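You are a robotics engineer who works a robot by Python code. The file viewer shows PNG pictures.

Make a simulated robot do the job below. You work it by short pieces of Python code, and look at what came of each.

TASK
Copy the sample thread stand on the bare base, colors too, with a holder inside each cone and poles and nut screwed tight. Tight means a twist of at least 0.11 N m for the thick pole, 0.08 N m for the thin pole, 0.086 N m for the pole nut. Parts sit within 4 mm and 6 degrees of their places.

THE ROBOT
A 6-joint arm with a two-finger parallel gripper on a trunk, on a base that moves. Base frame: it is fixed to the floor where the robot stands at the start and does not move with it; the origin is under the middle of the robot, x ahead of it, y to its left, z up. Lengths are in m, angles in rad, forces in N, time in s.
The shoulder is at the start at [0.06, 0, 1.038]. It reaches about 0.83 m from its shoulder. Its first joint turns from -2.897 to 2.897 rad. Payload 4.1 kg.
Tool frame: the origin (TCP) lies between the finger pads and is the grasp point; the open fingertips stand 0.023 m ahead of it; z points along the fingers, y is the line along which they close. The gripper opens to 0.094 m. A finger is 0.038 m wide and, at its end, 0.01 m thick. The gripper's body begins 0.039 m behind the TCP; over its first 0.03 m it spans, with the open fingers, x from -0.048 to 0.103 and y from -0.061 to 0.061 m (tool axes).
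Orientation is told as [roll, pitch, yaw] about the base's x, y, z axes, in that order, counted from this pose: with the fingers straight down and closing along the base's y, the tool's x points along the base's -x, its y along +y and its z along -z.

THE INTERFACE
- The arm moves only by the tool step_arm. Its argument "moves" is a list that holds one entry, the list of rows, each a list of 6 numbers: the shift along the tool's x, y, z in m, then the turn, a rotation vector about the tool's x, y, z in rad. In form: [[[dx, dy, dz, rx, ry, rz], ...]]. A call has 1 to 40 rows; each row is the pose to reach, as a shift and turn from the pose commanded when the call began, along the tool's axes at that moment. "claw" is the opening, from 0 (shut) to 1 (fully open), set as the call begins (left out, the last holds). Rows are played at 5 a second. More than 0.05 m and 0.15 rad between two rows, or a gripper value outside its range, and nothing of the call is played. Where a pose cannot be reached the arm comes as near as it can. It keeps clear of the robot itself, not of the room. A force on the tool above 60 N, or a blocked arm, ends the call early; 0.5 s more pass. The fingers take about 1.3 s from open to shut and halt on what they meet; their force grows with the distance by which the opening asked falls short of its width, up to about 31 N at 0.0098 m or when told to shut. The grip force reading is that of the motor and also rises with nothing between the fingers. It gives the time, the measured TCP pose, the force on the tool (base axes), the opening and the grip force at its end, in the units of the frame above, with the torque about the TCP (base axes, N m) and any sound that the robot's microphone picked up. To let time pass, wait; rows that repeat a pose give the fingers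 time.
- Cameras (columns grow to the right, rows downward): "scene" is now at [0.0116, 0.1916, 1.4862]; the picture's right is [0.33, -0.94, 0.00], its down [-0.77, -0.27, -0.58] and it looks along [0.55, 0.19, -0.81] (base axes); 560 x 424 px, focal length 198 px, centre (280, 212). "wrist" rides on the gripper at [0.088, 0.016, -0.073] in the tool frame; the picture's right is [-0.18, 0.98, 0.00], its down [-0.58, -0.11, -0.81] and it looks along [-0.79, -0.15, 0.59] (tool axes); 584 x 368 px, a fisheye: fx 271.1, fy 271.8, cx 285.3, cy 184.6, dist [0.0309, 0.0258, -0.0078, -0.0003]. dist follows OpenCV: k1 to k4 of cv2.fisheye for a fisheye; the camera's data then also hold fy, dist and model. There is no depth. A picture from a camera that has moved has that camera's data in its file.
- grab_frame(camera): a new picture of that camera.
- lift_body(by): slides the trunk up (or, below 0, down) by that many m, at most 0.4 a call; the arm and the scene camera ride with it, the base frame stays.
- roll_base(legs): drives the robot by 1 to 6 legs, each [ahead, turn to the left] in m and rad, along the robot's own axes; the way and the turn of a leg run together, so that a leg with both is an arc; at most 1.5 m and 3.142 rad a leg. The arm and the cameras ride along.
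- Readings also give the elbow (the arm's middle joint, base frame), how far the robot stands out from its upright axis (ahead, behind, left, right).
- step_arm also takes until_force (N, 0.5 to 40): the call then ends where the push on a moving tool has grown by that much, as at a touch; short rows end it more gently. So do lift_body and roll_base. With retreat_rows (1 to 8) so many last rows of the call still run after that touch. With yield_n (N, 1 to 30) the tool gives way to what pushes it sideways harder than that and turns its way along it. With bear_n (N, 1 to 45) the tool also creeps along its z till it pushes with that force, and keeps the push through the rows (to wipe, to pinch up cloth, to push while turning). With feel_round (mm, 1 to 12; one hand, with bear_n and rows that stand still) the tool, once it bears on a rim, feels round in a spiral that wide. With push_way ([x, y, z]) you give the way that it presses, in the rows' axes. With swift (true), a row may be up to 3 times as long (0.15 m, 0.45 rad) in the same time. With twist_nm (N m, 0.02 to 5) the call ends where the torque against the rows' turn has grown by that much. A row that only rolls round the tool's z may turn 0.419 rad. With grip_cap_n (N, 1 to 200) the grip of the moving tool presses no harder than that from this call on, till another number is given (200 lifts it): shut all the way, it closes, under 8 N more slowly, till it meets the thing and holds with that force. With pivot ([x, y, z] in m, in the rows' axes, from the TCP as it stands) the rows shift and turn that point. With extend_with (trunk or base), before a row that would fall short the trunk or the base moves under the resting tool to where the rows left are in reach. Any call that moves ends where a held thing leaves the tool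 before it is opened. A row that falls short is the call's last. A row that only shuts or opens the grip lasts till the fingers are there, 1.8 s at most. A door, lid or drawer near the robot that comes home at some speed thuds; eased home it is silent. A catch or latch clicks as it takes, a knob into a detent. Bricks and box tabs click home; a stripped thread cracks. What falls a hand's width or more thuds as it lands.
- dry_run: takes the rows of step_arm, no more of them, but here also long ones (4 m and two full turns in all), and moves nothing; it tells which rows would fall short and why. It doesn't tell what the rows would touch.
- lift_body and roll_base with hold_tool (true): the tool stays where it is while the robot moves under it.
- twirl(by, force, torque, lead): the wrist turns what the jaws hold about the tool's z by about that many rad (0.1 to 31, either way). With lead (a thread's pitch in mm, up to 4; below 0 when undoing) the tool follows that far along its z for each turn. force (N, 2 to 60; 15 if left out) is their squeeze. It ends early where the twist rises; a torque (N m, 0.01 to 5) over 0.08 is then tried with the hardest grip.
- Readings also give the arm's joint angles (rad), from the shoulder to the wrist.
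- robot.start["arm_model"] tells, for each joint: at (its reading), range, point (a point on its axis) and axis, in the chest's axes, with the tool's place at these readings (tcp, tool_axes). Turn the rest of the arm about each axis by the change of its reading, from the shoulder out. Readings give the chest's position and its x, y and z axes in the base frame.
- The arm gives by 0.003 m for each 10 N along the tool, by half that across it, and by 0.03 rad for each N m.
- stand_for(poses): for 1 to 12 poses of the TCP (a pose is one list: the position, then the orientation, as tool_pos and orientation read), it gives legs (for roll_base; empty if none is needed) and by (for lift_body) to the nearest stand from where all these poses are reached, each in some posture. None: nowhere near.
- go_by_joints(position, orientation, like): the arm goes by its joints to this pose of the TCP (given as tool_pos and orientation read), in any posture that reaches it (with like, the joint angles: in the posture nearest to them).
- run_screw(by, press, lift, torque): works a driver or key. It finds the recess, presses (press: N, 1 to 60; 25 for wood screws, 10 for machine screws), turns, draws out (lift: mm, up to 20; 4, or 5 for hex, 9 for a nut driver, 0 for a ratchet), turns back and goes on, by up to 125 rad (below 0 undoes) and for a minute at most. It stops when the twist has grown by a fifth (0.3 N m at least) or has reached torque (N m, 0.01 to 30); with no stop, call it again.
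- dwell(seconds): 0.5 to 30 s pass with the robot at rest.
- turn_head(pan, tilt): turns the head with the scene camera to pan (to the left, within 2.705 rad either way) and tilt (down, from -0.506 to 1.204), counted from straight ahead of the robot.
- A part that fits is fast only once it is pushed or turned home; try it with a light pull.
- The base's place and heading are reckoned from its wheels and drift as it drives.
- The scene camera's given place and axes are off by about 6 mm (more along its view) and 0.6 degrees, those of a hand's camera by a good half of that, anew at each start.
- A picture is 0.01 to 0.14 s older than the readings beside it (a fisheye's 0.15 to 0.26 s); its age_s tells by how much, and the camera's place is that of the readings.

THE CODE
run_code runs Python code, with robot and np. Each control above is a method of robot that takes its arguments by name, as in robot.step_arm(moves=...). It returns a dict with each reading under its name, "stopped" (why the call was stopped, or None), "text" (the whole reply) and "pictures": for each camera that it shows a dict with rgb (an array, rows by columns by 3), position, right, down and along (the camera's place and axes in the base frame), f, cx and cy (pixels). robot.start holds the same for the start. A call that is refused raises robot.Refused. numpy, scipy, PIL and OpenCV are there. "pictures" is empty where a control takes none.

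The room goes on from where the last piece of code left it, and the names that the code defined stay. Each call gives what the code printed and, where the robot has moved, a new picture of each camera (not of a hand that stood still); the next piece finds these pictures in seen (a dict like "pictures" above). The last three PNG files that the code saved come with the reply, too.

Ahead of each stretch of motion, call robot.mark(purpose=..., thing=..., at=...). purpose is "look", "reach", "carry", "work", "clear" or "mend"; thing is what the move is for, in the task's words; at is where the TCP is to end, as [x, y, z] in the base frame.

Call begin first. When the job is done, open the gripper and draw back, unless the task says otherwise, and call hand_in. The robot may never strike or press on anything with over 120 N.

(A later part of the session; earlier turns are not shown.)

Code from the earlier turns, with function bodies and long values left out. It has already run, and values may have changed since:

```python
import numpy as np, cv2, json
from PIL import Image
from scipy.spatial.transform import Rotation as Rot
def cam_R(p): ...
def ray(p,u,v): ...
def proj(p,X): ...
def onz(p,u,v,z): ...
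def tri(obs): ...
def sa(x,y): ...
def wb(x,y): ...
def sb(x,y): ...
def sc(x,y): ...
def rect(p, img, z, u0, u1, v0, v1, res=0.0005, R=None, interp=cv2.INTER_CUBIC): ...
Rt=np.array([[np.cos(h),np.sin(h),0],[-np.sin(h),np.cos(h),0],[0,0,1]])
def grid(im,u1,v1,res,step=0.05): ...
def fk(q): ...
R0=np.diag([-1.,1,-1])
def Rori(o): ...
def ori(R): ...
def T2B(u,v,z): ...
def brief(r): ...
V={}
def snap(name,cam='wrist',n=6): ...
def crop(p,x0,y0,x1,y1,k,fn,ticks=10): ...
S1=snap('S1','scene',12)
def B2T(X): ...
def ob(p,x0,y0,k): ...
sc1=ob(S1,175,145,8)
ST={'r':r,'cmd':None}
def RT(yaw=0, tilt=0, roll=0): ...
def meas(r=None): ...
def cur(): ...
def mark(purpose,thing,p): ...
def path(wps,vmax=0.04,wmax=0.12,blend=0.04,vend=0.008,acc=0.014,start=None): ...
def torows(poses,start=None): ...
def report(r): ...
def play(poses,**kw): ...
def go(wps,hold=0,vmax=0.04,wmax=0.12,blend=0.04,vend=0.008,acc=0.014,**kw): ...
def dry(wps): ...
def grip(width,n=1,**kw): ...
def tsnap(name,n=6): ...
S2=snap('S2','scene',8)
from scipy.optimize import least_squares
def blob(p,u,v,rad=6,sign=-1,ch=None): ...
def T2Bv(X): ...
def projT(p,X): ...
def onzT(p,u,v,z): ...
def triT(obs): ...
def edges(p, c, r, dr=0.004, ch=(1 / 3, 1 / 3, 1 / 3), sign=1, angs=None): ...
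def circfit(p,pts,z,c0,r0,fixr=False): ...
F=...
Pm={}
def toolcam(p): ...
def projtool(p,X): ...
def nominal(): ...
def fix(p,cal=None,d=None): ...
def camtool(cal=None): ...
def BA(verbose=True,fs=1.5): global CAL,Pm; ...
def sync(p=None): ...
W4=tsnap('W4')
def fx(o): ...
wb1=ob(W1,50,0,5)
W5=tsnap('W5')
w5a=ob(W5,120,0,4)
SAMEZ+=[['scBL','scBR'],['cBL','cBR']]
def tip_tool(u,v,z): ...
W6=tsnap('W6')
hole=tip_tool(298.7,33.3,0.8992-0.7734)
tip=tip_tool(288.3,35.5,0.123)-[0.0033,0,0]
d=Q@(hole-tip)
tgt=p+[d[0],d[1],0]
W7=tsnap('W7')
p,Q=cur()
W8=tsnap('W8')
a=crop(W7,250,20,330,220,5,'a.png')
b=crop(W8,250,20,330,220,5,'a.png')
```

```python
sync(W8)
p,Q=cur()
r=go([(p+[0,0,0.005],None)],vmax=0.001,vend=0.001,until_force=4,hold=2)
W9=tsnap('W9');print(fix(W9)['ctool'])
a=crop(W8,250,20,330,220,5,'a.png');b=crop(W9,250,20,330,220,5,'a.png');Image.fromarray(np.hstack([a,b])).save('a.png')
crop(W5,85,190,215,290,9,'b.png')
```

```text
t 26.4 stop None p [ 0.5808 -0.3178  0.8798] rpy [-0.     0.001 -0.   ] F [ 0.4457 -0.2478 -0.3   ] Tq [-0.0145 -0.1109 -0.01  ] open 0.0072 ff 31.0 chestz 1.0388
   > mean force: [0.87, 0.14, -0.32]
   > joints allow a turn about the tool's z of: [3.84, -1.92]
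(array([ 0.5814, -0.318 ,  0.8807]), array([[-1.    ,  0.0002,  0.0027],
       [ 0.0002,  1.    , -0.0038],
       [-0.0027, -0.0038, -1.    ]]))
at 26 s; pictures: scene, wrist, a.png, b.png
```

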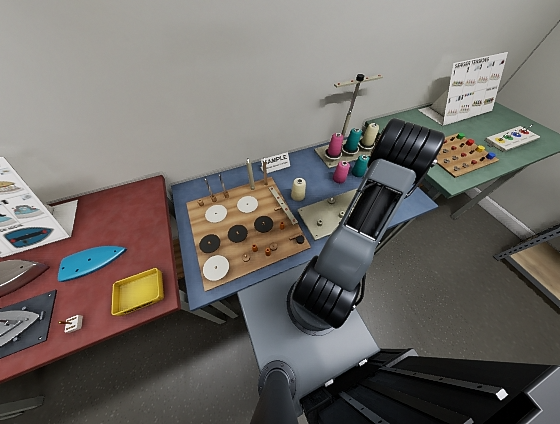

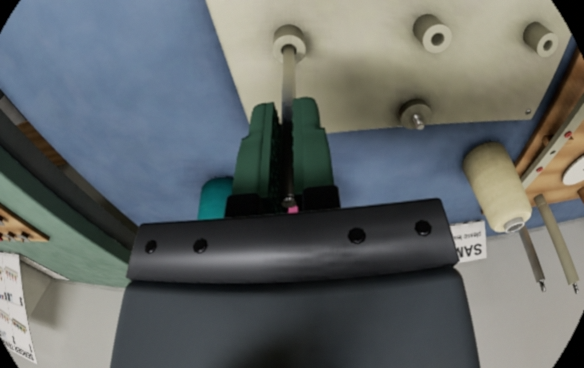

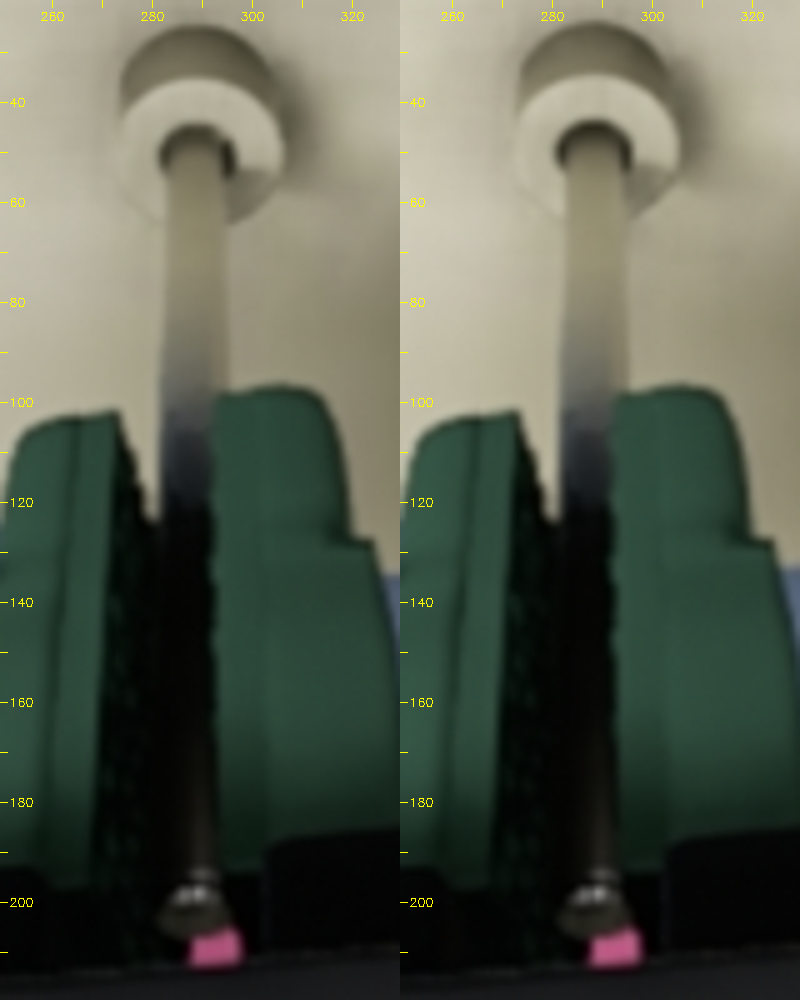

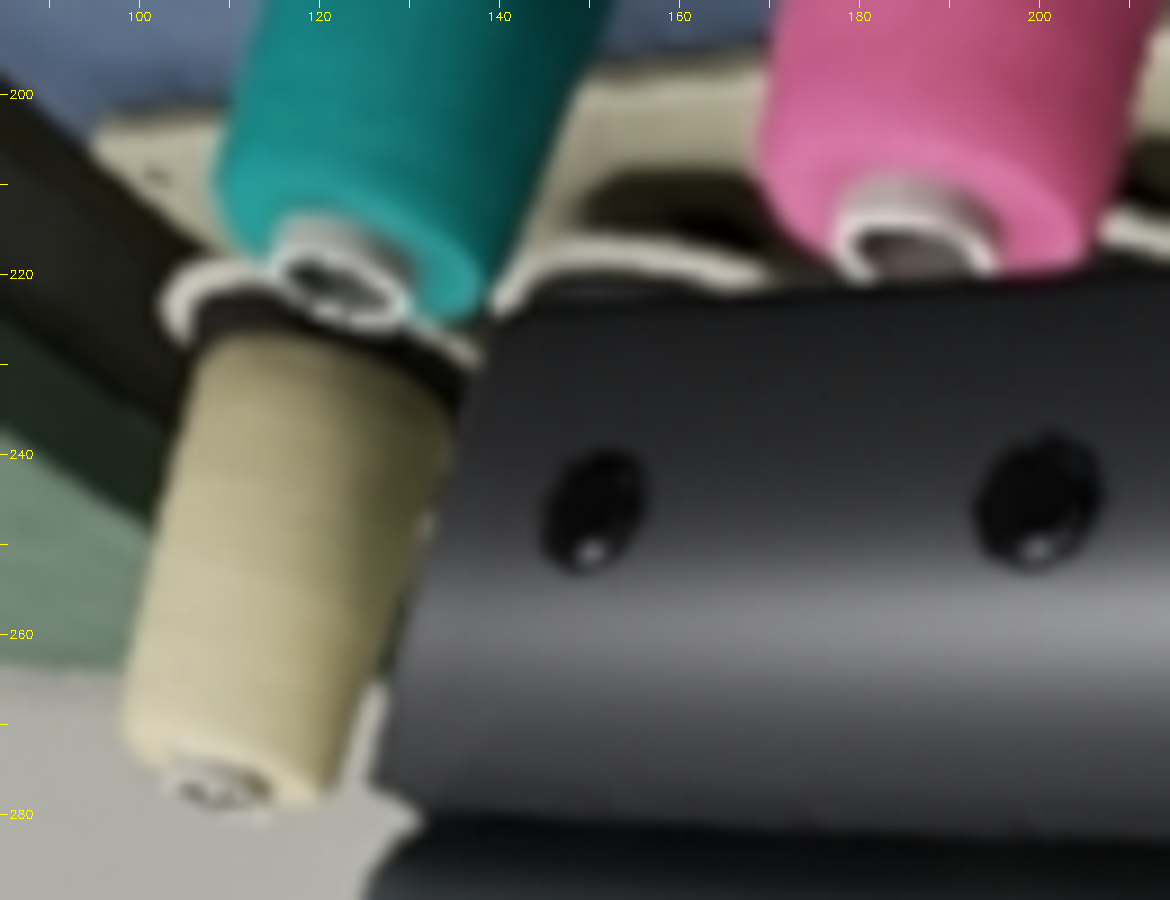

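```python
o=BA(False)
for k in('bossL','bossM','bossR'):print(k,Pm[k])
s2a=ob(S2,310,60,8)
SC={'w2':sc1(579,472),'w1':sc1(327,547),'pin2top':sc1(244,274),'pin3top':sc1(356,242),'pin1top':sc1(121,309),'barhole':sc1(857,468),'red2':sc1(891,513),'red3':sc1(826,423),'red4':sc1(776,348),'trayBR':sc1(770,258),'trayBL':sc1(90,465),'scBL':sc1(1011,523),'cBL':sc1(980,517),
'bossM':s2a(261,1223),'bossR':s2a(428,1160),'scBR':s2a(373,1044),'cBR':s2a(378,1025),'creamtop':sc1(993,294)}
def sfix(p,x):
    q=dict(p);Rn=cam_R(p)@Rot.from_rotvec(x[3:]).as_matrix();q['right'],q['down'],q['along']=Rn;q['position']=np.array(p['position'])+x[:3];return q
def rs(x): return np.r_[np.concatenate([(projT(sfix(S1,x),Pm[k])-v[1:])/0.4 for k,v in SC.items()]),x[:3]/0.007,x[3:]/0.012]
os_=least_squares(rs,np.zeros(6),loss='soft_l1');SX=os_.x;print(SX,(os_.fun[:-6]*0.4).round(1));SCAM=sfix(S1,SX)
def so(o): return (SCAM,o[1],o[2])
print('sample cream top',triT([so(s2a(514,520)),fx(wb1(160,1155)),fx((W5,108.5,277))]))
print('sample teal top',triT([so(s2a(374,558)),fx(wb1(322,1152))]))
print('loose teal top',triT([so(s2a(438,777)),fx(wb1(198,828)),fx((W5,122.3,221))]))
print('loose pink top',triT([so(s2a(277,825)),fx(wb1(440,786)),fx((W5,186.5,218))]))
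print('sample cFR',triT([so(s2a(547,737)),fx(wb1(133,845)),fx((W5,95,206))]))
```

```text
CAL [ 0.      0.0005 -0.0011  0.0107 -0.0093 -0.0005] sd [0.0008 0.0004 0.001  0.0023 0.0044 0.0015] rms 0.6072110500271289
bossL [ 0.5814 -0.1008  0.7728]
bossM [ 0.5807 -0.2098  0.773 ]
bossR [ 0.58   -0.3188  0.773 ]
[-0.0054 -0.0045  0.002   0.0053  0.0098  0.0111] [ 0.2  0.2  0.3  0.2 -0.4  0.2 -0.  -0.   0.   0.1  0.1  0.2 -0.1  0.1 -0.  -0.2 -0.2 -0.   0.2 -0.3 -0.1 -0.2  0.  -0.2 -0.2 -0.2  0.1  0.1 -0.2
  0.2  0.1  0.1 -0.   0.1  0.4 -0.8]
sample cream top (array([ 0.9307, -0.6022,  0.8945]), array([0.0021, 0.0012, 0.003 ]))
sample teal top (array([ 0.9282, -0.4857,  0.8974]), array([0.0001, 0.0001]))
loose teal top (array([ 0.7841, -0.4507,  0.8448]), array([0.0008, 0.0015, 0.0023]))
loose pink top (array([ 0.7878, -0.3357,  0.8442]), array([0.0006, 0.0015, 0.0017]))
sample cFR (array([ 0.873 , -0.6545,  0.7479]), array([0.0016, 0.003 , 0.003 ]))
at 26 s; pictures: none, as the robot has not moved
```

```python
KP=np.diag([0.001**2]*3+[0.003**2]*3)
def skew(v): return np.array([[0,-v[2],v[1]],[v[2],0,-v[0]],[-v[1],v[0],0]])
def kupd(m,sp=0.001,sr=0.004):
    global KP
    p,Q=ST['cmd'];y=np.r_[m[0]-p,Rot.from_matrix(m[1]@Q.T).as_rotvec()]
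    K=KP@np.linalg.inv(KP+np.diag([sp**2]*3+[sr**2]*3));x=K@y;KP=(np.eye(6)-K)@KP
    ST['cmd']=(p+x[:3],Rot.from_rotvec(x[3:]).as_matrix()@Q)
def play(poses,**kw):
    global KP
    assert len(poses)<=40,len(poses)
    p0,Q0=cur()
    r=robot.step_arm(moves=[torows(poses)],**kw);ST['r']=r
    free=r['stopped'] is None and not any(k in kw for k in('bear_n','yield_n','feel_round'))
    m=meas()
    if free:
        A=np.eye(6);A[:3,3:]=-skew(poses[-1][0]-p0);KP=A@KP@A.T+np.diag([(0.0002+0.002*np.linalg.norm(poses[-1][0]-p0))**2]*3+[0.0002**2]*3)
        ST['cmd']=poses[-1]
        if np.linalg.norm(r['ft_force'])<3: kupd(m)
    else:
        i=int(np.argmin([np.linalg.norm(p-m[0])+0.1*np.linalg.norm(Rot.from_matrix(Q.T@m[1]).as_rotvec()) for p,Q in poses]))
        rot=max(np.linalg.norm(Rot.from_matrix(Q.T@Q0).as_rotvec()) for p,Q in poses)>0.02 or 'yield_n' in kw
        d=poses[-1][0]-p0;L=np.linalg.norm(d)
        straight=L>1e-4 and not any(k in kw for k in('bear_n','yield_n','feel_round')) and all(np.linalg.norm(np.cross(p-p0,d/L))<0.0005 for p,Q in poses)
        KP[:3,3:]=0;KP[3:,:3]=0
        if straight:
            d/=L;pp=p0+d*((m[0]-p0)@d);KP[:3,:3]+=np.outer(d,d)*0.001**2
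        else: pp=m[0];KP[:3,:3]=np.eye(3)*0.001**2
        if rot: KP[3:,3:]=np.eye(3)*0.004**2
        ST['cmd']=(pp,m[1] if rot else poses[i][1])
    report(r);return r
def report(r):
    p,Q=meas(r);e=Rot.from_matrix(Q@R0.T).as_euler('xyz')
    print('t',r['time_s'],'p',p,'rpy',e.round(3),'F',(Rt@np.array(r['ft_force'])).round(1),'Tq',(Rt@np.array(r['ft_torque'])).round(2),'open',r['opening'],'ff',r['finger_force'],'cz',r['chest position'][2])
    known=('time_s','tool_pos','orientation','ft_force','ft_torque','opening','finger_force','joint angles','elbow','trunk travel','robot x','stands out','chest','head pan','joints allow')
    for l in r['text'].split('\n'):
        if not l.startswith(known): print('   >',l)
def tsnap(name,n=6):
    p=snap(name,'wrist',n);p['tool']=meas()
    c=fix(p)['ctool']
    if np.linalg.norm(ST['r']['ft_force'])<3 and ST['cmd'] is not None: kupd(c)
    print(name,'camtool',c[0],'cmd',cur()[0],Rot.from_matrix(cur()[1]@R0.T).as_euler('xyz'))
    return p
sync(W9)
p,Q=cur()
mark('work','spool pin',p-[0,0,0.004])
go([(p-[0,0,0.007],None)],vmax=0.002,vend=0.002,until_force=3)
PINR=cur()[0].copy()
mark('clear','spool pin',PINR+[0,0,0.06])
grip(0.026)
mark('reach','spool pin',(0.891,0.292,0.875))
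go([(PINR+[0,0,0.075],None),((0.70,0.12,0.965),RT()),((0.82,0.28,0.945),RT()),((0.891,0.292,0.93),RT())],blend=0.035)
W10=tsnap('W10');crop(W10,200,0,380,230,4,'a.png')
```

```text
t 27.8 p [ 0.5809 -0.3171  0.8762] rpy [-0.     0.002 -0.   ] F [ 0.3 -0.2 -0.2] Tq [ 0.01 -0.03  0.01] open 0.0072 ff 31.5 cz 1.0388
   > stopped in row 4: the force on the tool changed by as much as was asked; the commanded pose now lies on the row's line, as far along as the tool got
t 28.6 p [ 0.5806 -0.3171  0.877 ] rpy [-0.     0.002 -0.   ] F [ 0.  -0.2 -0.2] Tq [-0.03  0.01  0.01] open 0.0257 ff 0.0 cz 1.0388
   > mean force: [-0.01, 0.08, 0.09]
t 33.6 p [0.89   0.2927 0.9308] rpy [-0.002  0.004 -0.   ] F [ 0.8  0.5 -0.5] Tq [-0.01  0.03  0.02] open 0.0257 ff 0.0 cz 1.0388
W10 camtool [0.8919 0.2922 0.9315] cmd [0.8909 0.2924 0.9309] [-0.0005  0.0007  0.0004]
at 34 s; pictures: scene, wrist, a.png
```

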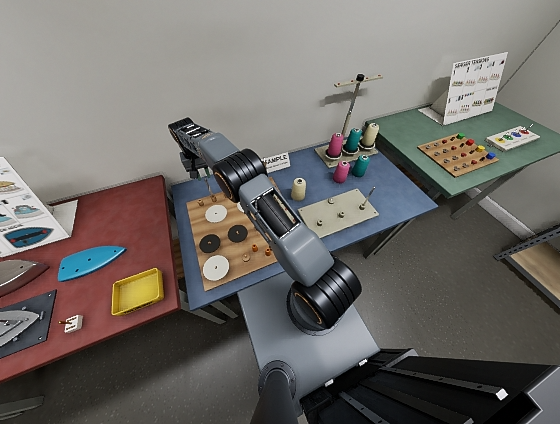

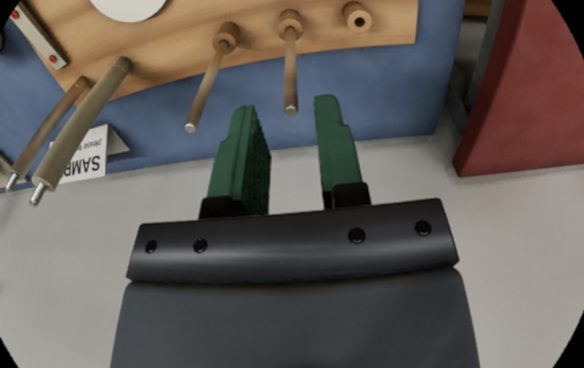

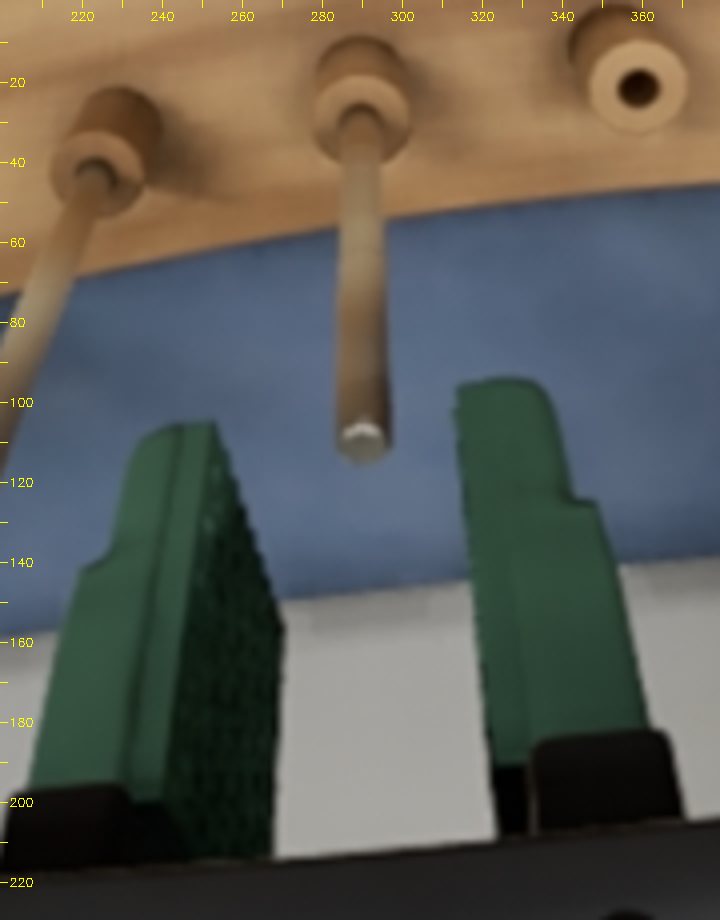

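```python
w10a=ob(W10,200,0,4)
print(tip_tool(*w10a(363,442)[1:],0.040),tip_tool(*w10a(361,121)[1:],0.154))
for k,o_ in {'pin2top':w10a(363,442),'sock2':w10a(361,121),'sock3':w10a(95,173),'sock1':blob(*w10a(638,88),8),'pin3top':(W10,190,128)}.items(): F[k].append(o_)
go([((0.891,0.2922,0.874),RT())])
grip(0)
mark('carry','spool pin',(0.5815,-0.2095,0.878))
go([((0.891,0.2922,0.926),RT()),((0.72,0.18,0.96),RT()),((0.5812,-0.2092,0.935),RT()),((0.5812,-0.2092,0.905),RT())],blend=0.02,acc=0.01)
W11=tsnap('W11');crop(W11,240,0,340,100,8,'a.png',5)
```

```text
[-0.0013  0.0002  0.04  ] [-0.0026  0.0004  0.154 ]
t 34.7 p [0.8922 0.2927 0.8734] rpy [-0.     0.002 -0.   ] F [-0.4 -0.1  0. ] Tq [ 0.01 -0.    0.02] open 0.0257 ff 0.1 cz 1.0388
t 35.7 p [0.8921 0.2927 0.8735] rpy [-0.     0.002 -0.   ] F [-0.5 -0.3 -0.4] Tq [-0.01  0.    0.  ] open 0.0074 ff 30.9 cz 1.0388
   > mean force: [0.13, 0.15, -0.02]
t 40.4 p [ 0.581  -0.2096  0.9041] rpy [0.    0.002 0.002] F [ 0.6 -0.4 -0.5] Tq [-0.03 -0.03  0.02] open 0.0072 ff 31.0 cz 1.0388
W11 camtool [ 0.5811 -0.2102  0.9041] cmd [ 0.5811 -0.2098  0.9043] [-0.0002  0.0001  0.0004]
at 40 s; pictures: scene, wrist, a.png
```

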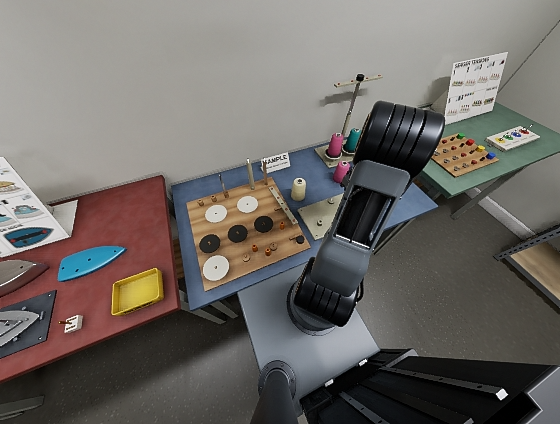

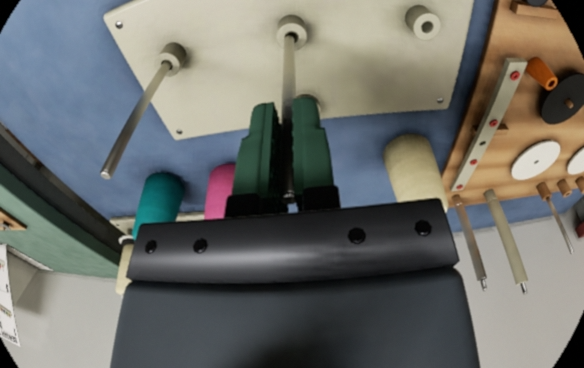

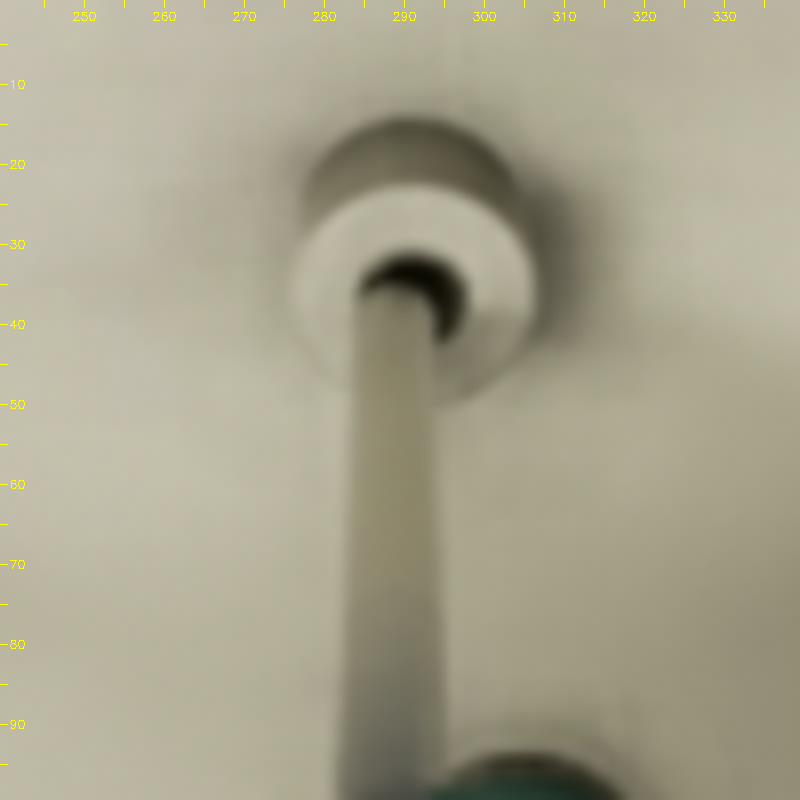

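```python
F['bossM'].append((W11,290.8,36.8));F['bossL'].append(blob(W11,427,26,8));F['scBL'].append(blob(W11,440.5,100,4));F['scBR'].append(blob(W11,179.5,131.5,4))
hole=tip_tool(290.8,36.8,0.9043-0.773);tip=tip_tool(288.4,35.5,0.123)-[0.0033,0,0]
print(hole,tip)
p,Q=cur();d=Q@(hole-tip);print(d)
tgt=p+[d[0],d[1],0]
mark('work','spool pin',[tgt[0],tgt[1],0.877])
r=go([(tgt-[0,0,0.003],None),(tgt-[0,0,0.036],None)],vmax=0.004,vend=0.004,until_force=8,blend=0.002)
W12=tsnap('W12');crop(W12,240,0,340,100,6,'a.png',5)
```

```text
[0.0006 0.0016 0.1313] [0.0022 0.0005 0.123 ]
[ 0.0016  0.001  -0.0083]
t 42.8 p [ 0.582  -0.2084  0.878 ] rpy [-0.     0.004 -0.   ] F [-0.9 -0.1  1.8] Tq [0.03 0.07 0.01] open 0.0072 ff 31.0 cz 1.0387
   > stopped in row 10: the force on the tool changed by as much as was asked; the commanded pose now lies on the row's line, as far along as the tool got
W12 camtool [ 0.5832 -0.2083  0.8775] cmd [ 0.5826 -0.2083  0.8778] [-0.0004  0.0003  0.0006]
at 43 s; pictures: scene, wrist, a.png
```

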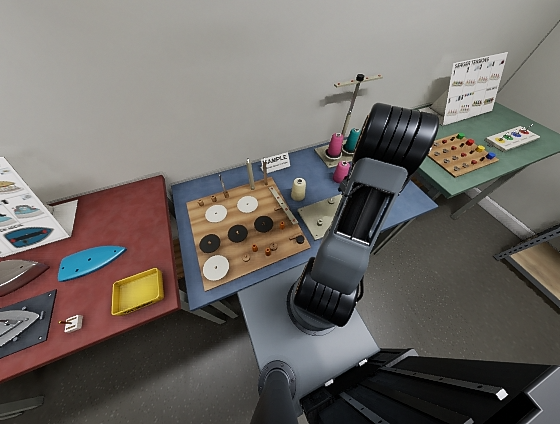

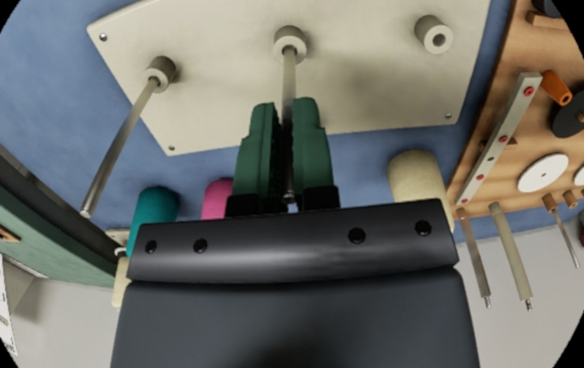

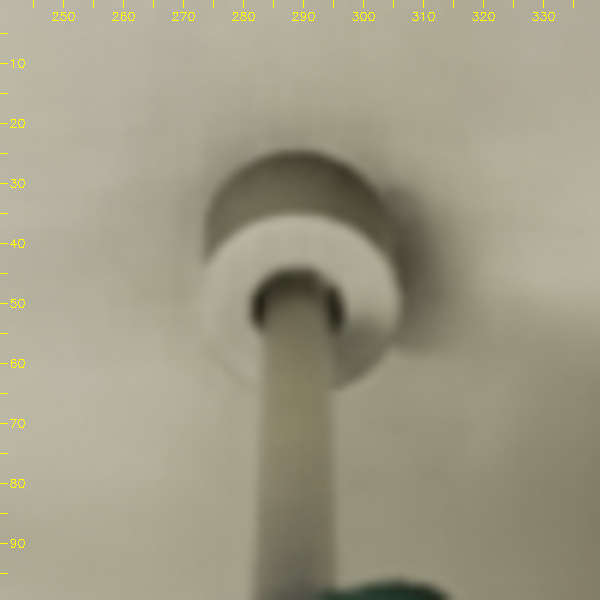

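```python
F['bossL'].append(blob(W12,438,41,9));F['scBL'].append(blob(W12,448,115,4));F['scBR'].append(blob(W12,172,148,4))
PINM=cur()[0].copy()
mark('clear','spool pin',PINM+[0,0,0.06])
grip(0.026)
mark('reach','spool pin',(0.891,0.232,0.874))
go([(PINM+[0,0,0.075],None),((0.72,0.12,0.965),RT()),((0.83,0.225,0.945),RT()),((0.8915,0.2318,0.935),RT()),((0.8915,0.2318,0.874),RT())],blend=0.025)
W13=tsnap('W13');crop(W13,200,0,380,230,4,'a.png')
```

```text
t 43.6 p [ 0.582  -0.2084  0.8779] rpy [-0.     0.004 -0.   ] F [-0.4  0.  -0.4] Tq [-0.02  0.03  0.02] open 0.026 ff 0.0 cz 1.0388
   > mean force: [-0.44, 0.23, 0.23]
t 48.3 p [0.8919 0.2307 0.8758] rpy [ 0.006 -0.001  0.003] F [-0.8 -0.6  0.3] Tq [ 0.01 -0.01  0.01] open 0.026 ff 0.0 cz 1.0388
W13 camtool [0.8929 0.2304 0.8764] cmd [0.8922 0.2308 0.8758] [ 0.0008 -0.0004 -0.0001]
at 48 s; pictures: scene, wrist, a.png
```

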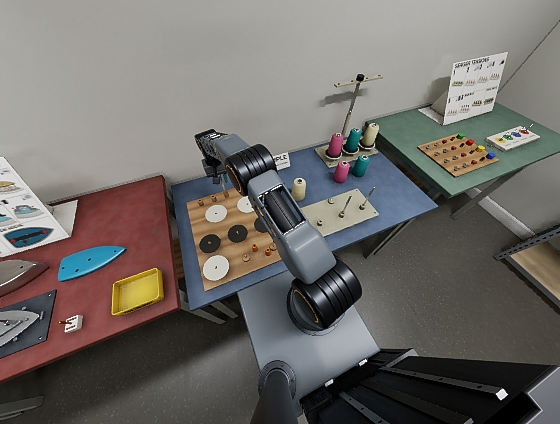

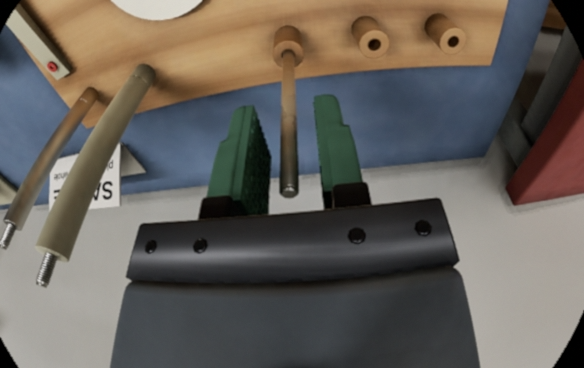

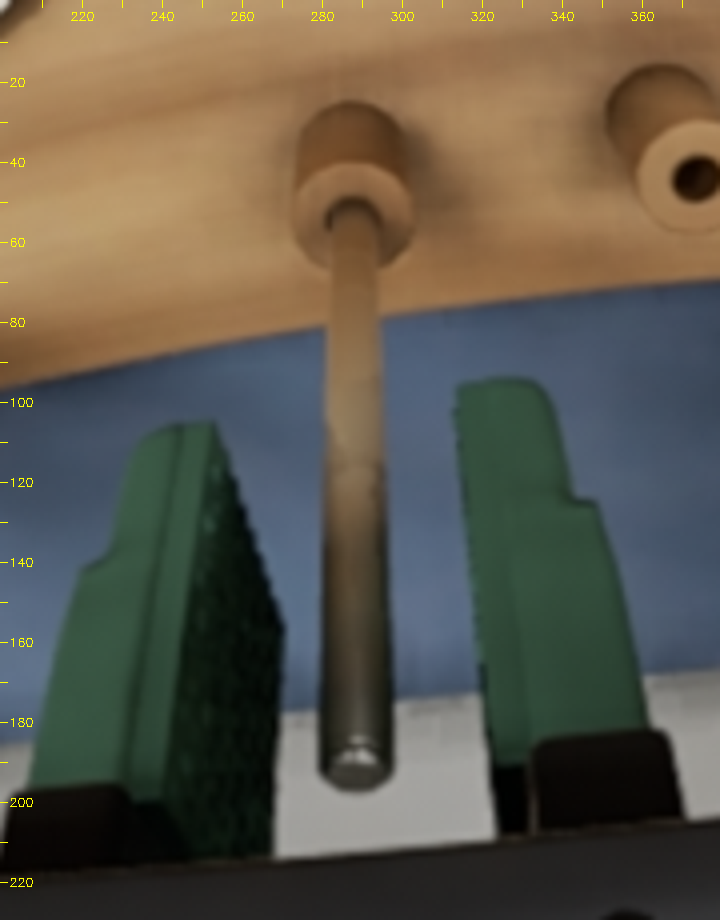

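```python
w13a=ob(W13,200,0,4)
for k,o_ in {'pin3top':w13a(357,772),'sock3':w13a(353,219),'sock2':blob(W13,374,44,9),'sock1':blob(W13,453.5,41.5,8),'red4':blob(W13,52,67,7,1,(1,-1,0))}.items(): F[k].append(o_)
grip(0)
mark('carry','spool pin',(0.583,-0.0995,0.879))
go([(cur()[0]+[0,0,0.052],RT()),((0.72,0.15,0.96),RT()),((0.5832,-0.0995,0.937),RT()),((0.5832,-0.0995,0.907),RT())],blend=0.02,acc=0.01)
W14=tsnap('W14');crop(W14,240,0,340,100,8,'a.png',5)
```

```text
t 49.2 p [0.892  0.2307 0.8757] rpy [ 0.006 -0.001  0.003] F [-0.2 -0.7 -0.3] Tq [-0.01 -0.01 -0.01] open 0.007 ff 31.1 cz 1.0388
   > mean force: [0.08, 0.12, 0.27]
t 53.2 p [ 0.5825 -0.0989  0.9046] rpy [ 0.004 -0.001  0.003] F [ 0.5  0.8 -0.1] Tq [-0.   -0.01  0.01] open 0.0072 ff 31.0 cz 1.0388
W14 camtool [ 0.5826 -0.0992  0.904 ] cmd [ 0.5827 -0.0992  0.9049] [ 0.0006 -0.0004  0.0001]
at 53 s; pictures: scene, wrist, a.png
```

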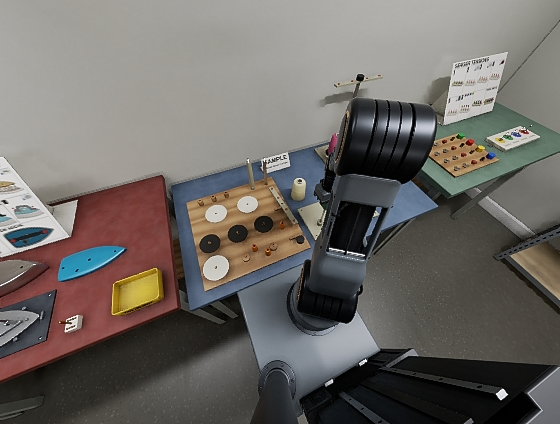

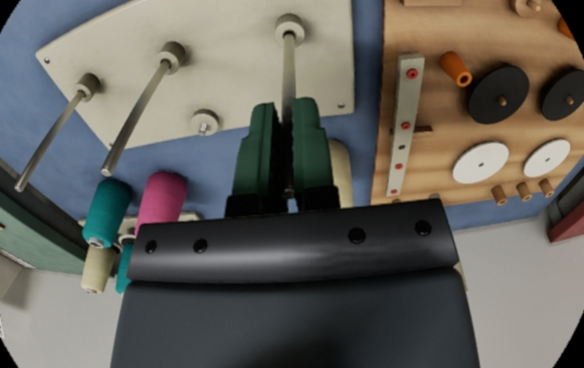

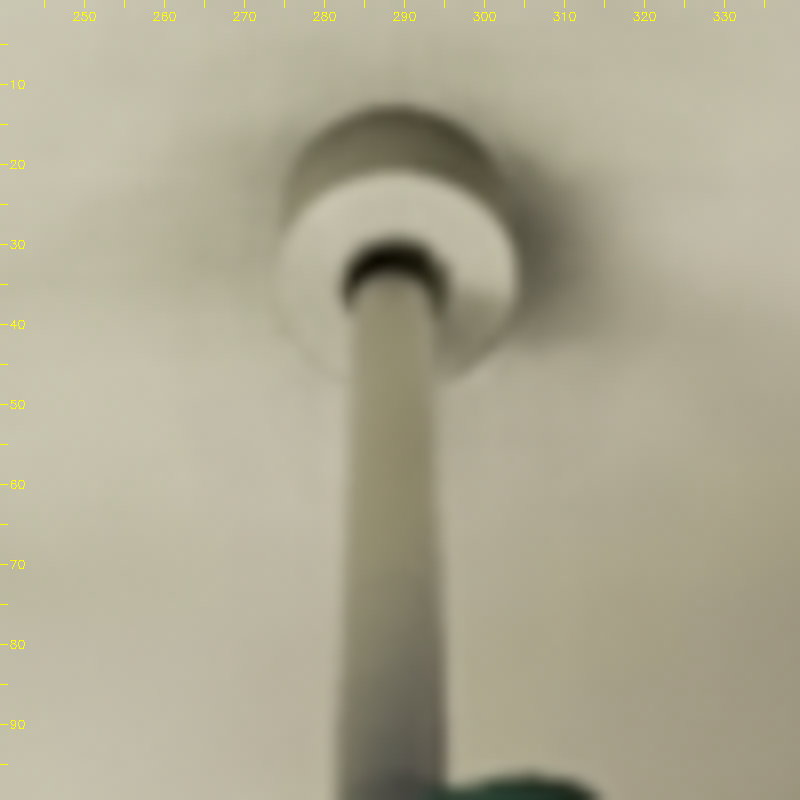

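```python
F['bossL'].append((W14,288.8,35.2));F['scBL'].append(blob(W14,341,105,4))
F['red2'].append(blob(W14,407,125,6,1,(1,-1,0)));F['red3'].append(blob(W14,398,167,5,1,(1,-1,0)));F['red4'].append(blob(W14,394,192,4,1,(1,-1,0)));F['barhole'].append(blob(W14,402,147,4))
F['w2'].append(blob(W14,480,164,3))
F['red1']=[blob(W14,412,74,7,1,(1,-1,0)),blob(W5,456,44,7,1,(1,-1,0)),blob(W11,515,75,6,1,(1,-1,0))]
hole=tip_tool(288.8,35.2,0.9047-0.773);tip=tip_tool(288.4,33.8,0.125)-[0.0033,0,0]
p,Q=cur();d=Q@(hole-tip);print(hole,tip,d)
tgt=p+[d[0],d[1],0]
mark('work','spool pin',[tgt[0],tgt[1],0.879])
r=go([(tgt-[0,0,0.003],None),(tgt-[0,0,0.036],None)],vmax=0.004,vend=0.004,until_force=8,blend=0.002)
PINL=cur()[0].copy()
if abs(PINL[2]-0.879)<0.003:
    mark('clear','spool pin',PINL+[0,0,0.06]);grip(0.03)
W15=tsnap('W15')
o=BA()
```

```text
[0.002  0.0002 0.1317] [0.0028 0.0006 0.125 ] [ 0.0007 -0.0004 -0.0067]
t 55.7 p [ 0.583  -0.0987  0.88  ] rpy [ 0.006 -0.001  0.003] F [ 0.1 -0.3  0.4] Tq [0.   0.   0.01] open 0.0072 ff 30.6 cz 1.0387
   > stopped in row 10: the force on the tool changed by as much as was asked; the commanded pose now lies on the row's line, as far along as the tool got
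t 56.6 p [ 0.5833 -0.0982  0.8806] rpy [ 0.006 -0.001  0.003] F [0.6 0.6 0.4] Tq [ 0.01 -0.01  0.01] open 0.0299 ff 0.0 cz 1.0388
   > mean force: [-0.35, 0.12, 0.27]
W15 camtool [ 0.5834 -0.0988  0.8797] cmd [ 0.5832 -0.0986  0.8801] [ 0.0009 -0.0004  0.0003]
CAL [-0.0001  0.0005 -0.0011  0.0104 -0.009   0.0002] sd [0.0008 0.0004 0.0009 0.0019 0.0035 0.0013] rms 0.7807023632831389
w2 [0.8045 0.1558 0.7543] [0.1 0.1 0.2 0.1 0.2]
w1 [0.8101 0.3007 0.7544] [0.2 0.1 0.2]
pin3top [0.8915 0.2316 0.8907] [0.5 0.9 0.6 0.2 0.7 0.3]
pin2top [0.8908 0.292  0.8908] [0.4 0.1 0.1 0.1 0.1]
pin1top [0.8906 0.3524 0.8908] [0.1 0.8 0.3]
sock3 [0.8919 0.2313 0.7766] [0.4 0.3 0.4 0.3 0.1]
sock2 [0.8918 0.2914 0.7766] [0.7 0.8 0.3 1.  0.3 0.3]
sock1 [0.8915 0.3516 0.7764] [0.6 0.4 0.9 0.5 0.5 0.2]
red4 [0.8466 0.0182 0.758 ] [0.1 0.4 0.  0.2 0.1]
red3 [0.7768 0.0136 0.7639] [0.2 0.1 0.  0.2]
red2 [0.6972 0.0085 0.7708] [0.2 0.1 0.1 0.2]
trayBL [0.9298 0.4165 0.7481] [0.4 0.7 0.2 0.4]
trayBR [ 0.929 -0.013  0.748] [0.3 0.3]
bossR [ 0.58   -0.3186  0.7724] [0.1 0.4 0.2]
scBL [ 0.6789 -0.0595  0.7502] [0.2 0.1 0.3 0.2 0.1 0.3]
scBR [ 0.6767 -0.3611  0.7503] [0.1 0.3 0.1 0.3]
cBL [ 0.6907 -0.0449  0.7485] [0.1 0.1]
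cBR [ 0.6892 -0.374   0.7485] [0.4 0.3]
creamtop [ 0.766  -0.0846  0.8462] [0.1 0.2 0.1]
barhole [0.7367 0.011  0.7653] [0.3 0.2 0.1 0.2]
bossM [ 0.5808 -0.2092  0.7724] [0.2 0.3 0.1]
bossL [ 0.5817 -0.0992  0.7721] [0.5 0.6 0.2 0.1 0.8]
red1 [0.6266 0.0032 0.778 ] [0.1 0.1 0.1]
fing [array([-0.9, -0.8]), array([ 0.6, -0.2]), array([0.9, 2.4]), array([-0.2, -1.4]), array([-0.6, -1. ]), array([1.2, 1. ]), array([-0.5,  3.4])]
[[ 0.0002 -0.0002  0.      0.001   0.0015  0.0009]
 [-0.0002 -0.0007  0.      0.003  -0.      0.0007]
 [ 0.      0.0002 -0.0003 -0.0005 -0.0004 -0.    ]
 [-0.001   0.002   0.0004 -0.0012 -0.0004 -0.0015]
 [-0.0001 -0.0001 -0.0006 -0.0003 -0.0034 -0.0004]
 [-0.0004  0.0001  0.0002  0.0004 -0.0005 -0.0007]
 [ 0.0026 -0.0002  0.0001  0.0003  0.0008  0.0004]
 [ 0.      0.0013 -0.     -0.0004 -0.0001 -0.0004]
 [ 0.0003 -0.     -0.0002 -0.001   0.0002 -0.0002]
 [-0.0001 -0.      0.     -0.0001 -0.      0.0003]
 [ 0.0002 -0.0002  0.0002  0.0006  0.0009  0.0007]]
at 57 s; pictures: scene, wrist
```

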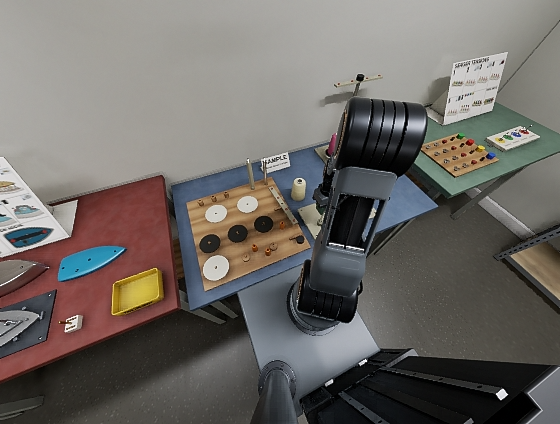

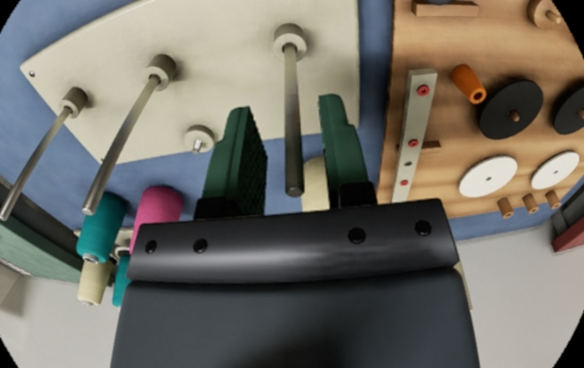

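```python
for k in('w1','w2'):
    for n in('W2','W3','W4','W5','W10','W13','W14','W15'):
        p=V[n];pts=edges(fix(p),Pm[k],0.047,0.005,ch=(0,0,1),angs=np.r_[-100:101:4])
        if len(pts)>12: print(k,n,len(pts),circfit(fix(p),pts,Pm[k][2],Pm[k],0.047))
crop(W15,440,60,584,230,8,'a.png');crop(W4,0,0,130,100,9,'b.png');crop(W15,390,0,584,70,6,'c.png')
```

```text
w1 W2 51 (array([0.8102, 0.3024, 0.0473]), np.float64(8.100251497778627e-05))
w1 W4 20 (array([0.81  , 0.3005, 0.0472]), np.float64(4.382862317727984e-05))
w1 W5 49 (array([0.8094, 0.2983, 0.0481]), np.float64(0.0003025993913853345))
w1 W14 51 (array([0.8074, 0.2975, 0.0474]), np.float64(0.00028618781477257604))
w1 W15 51 (array([0.8098, 0.3018, 0.0477]), np.float64(0.000603237633657272))
w2 W2 51 (array([0.8043, 0.1573, 0.0473]), np.float64(6.14805372290278e-05))
w2 W3 43 (array([0.8035, 0.1565, 0.0473]), np.float64(6.86469123797398e-05))
w2 W4 47 (array([0.8044, 0.1559, 0.0472]), np.float64(8.445990095964223e-05))
w2 W5 51 (array([0.8043, 0.1532, 0.0476]), np.float64(0.000255050030459579))
w2 W10 24 (array([0.8077, 0.1563, 0.0473]), np.float64(6.431280137735029e-05))
w2 W13 20 (array([0.8046, 0.1543, 0.0472]), np.float64(5.0485263463566354e-05))
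w2 W14 51 (array([0.8017, 0.1535, 0.0472]), np.float64(0.00021122987207284477))
w2 W15 51 (array([0.8057, 0.157 , 0.0473]), np.float64(0.00038954470704303384))
at 57 s; pictures: a.png, b.png, c.png
```

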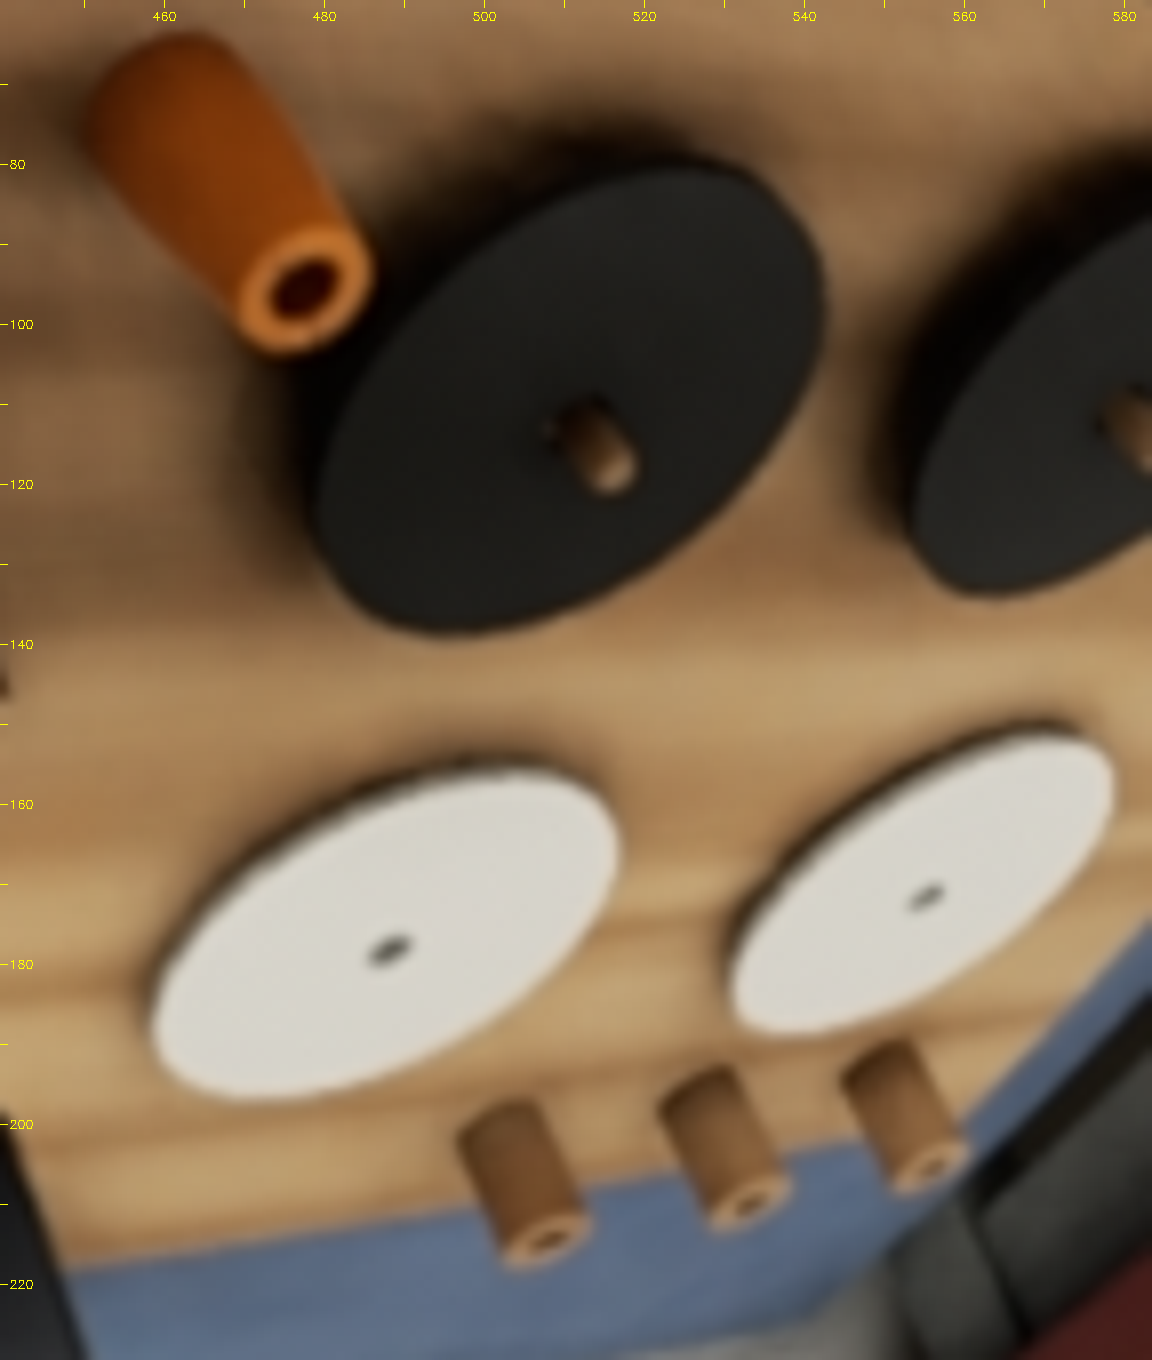

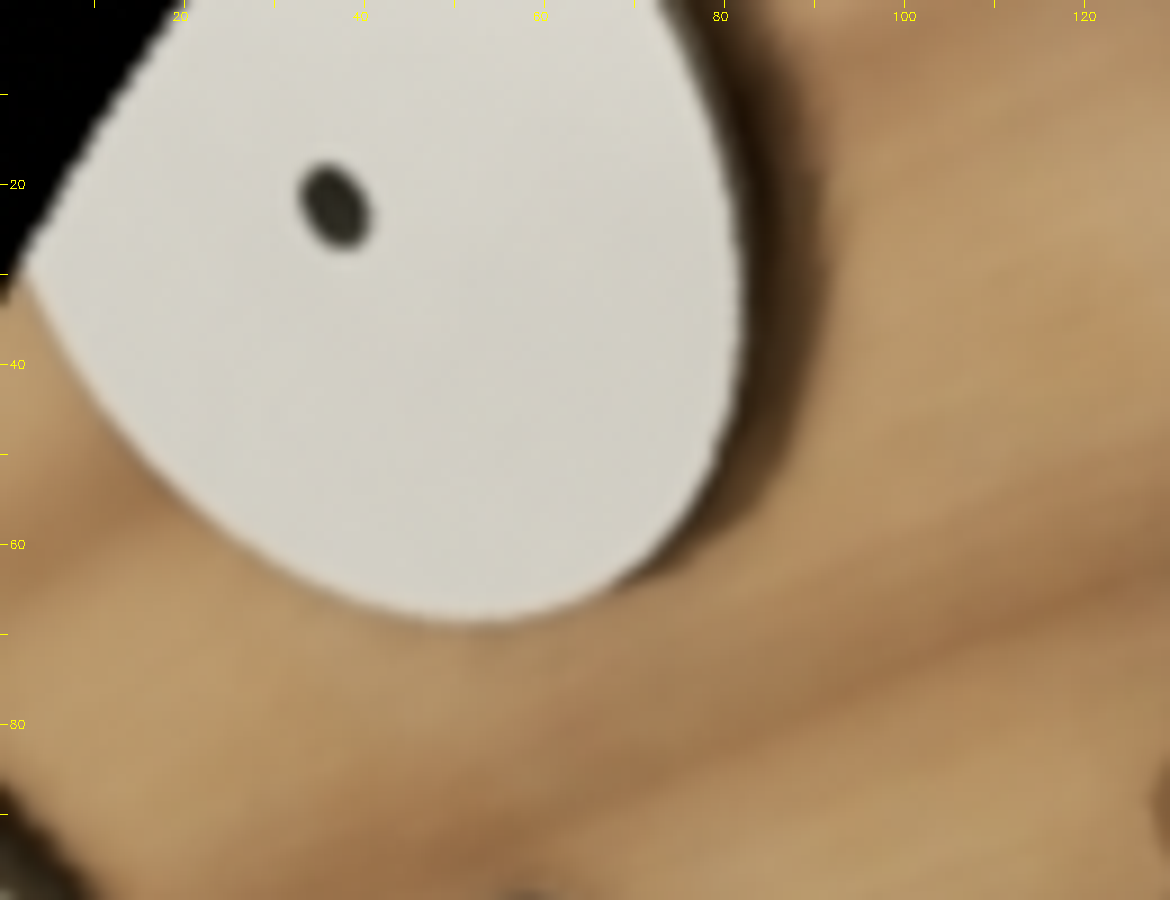

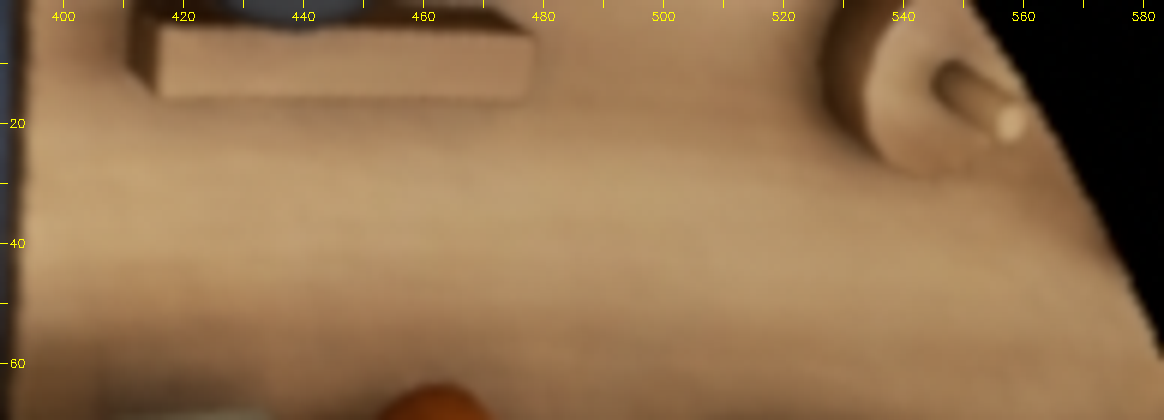

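```python
mark('reach','spool plate',(0.779,0.156,0.772))
go([(cur()[0]+[0,0,0.075],None),((0.72,0.13,0.93),RT()),((0.764,0.156,0.86),RT()),((0.764,0.156,0.795),RT())],blend=0.035,claw=1.0)
W16=tsnap('W16');crop(W16,150,50,450,240,4,'a.png')
```

```text
t 60.0 p [0.766  0.1565 0.7952] rpy [ 0.004 -0.003  0.003] F [ 0.2 -0.2  0.5] Tq [-0.02  0.02 -0.01] open 0.0939 ff 0.0 cz 1.0388
W16 camtool [0.7644 0.1568 0.7954] cmd [0.7648 0.1564 0.7952] [ 0.0003 -0.0003  0.    ]
at 60 s; pictures: scene, wrist, a.png
```

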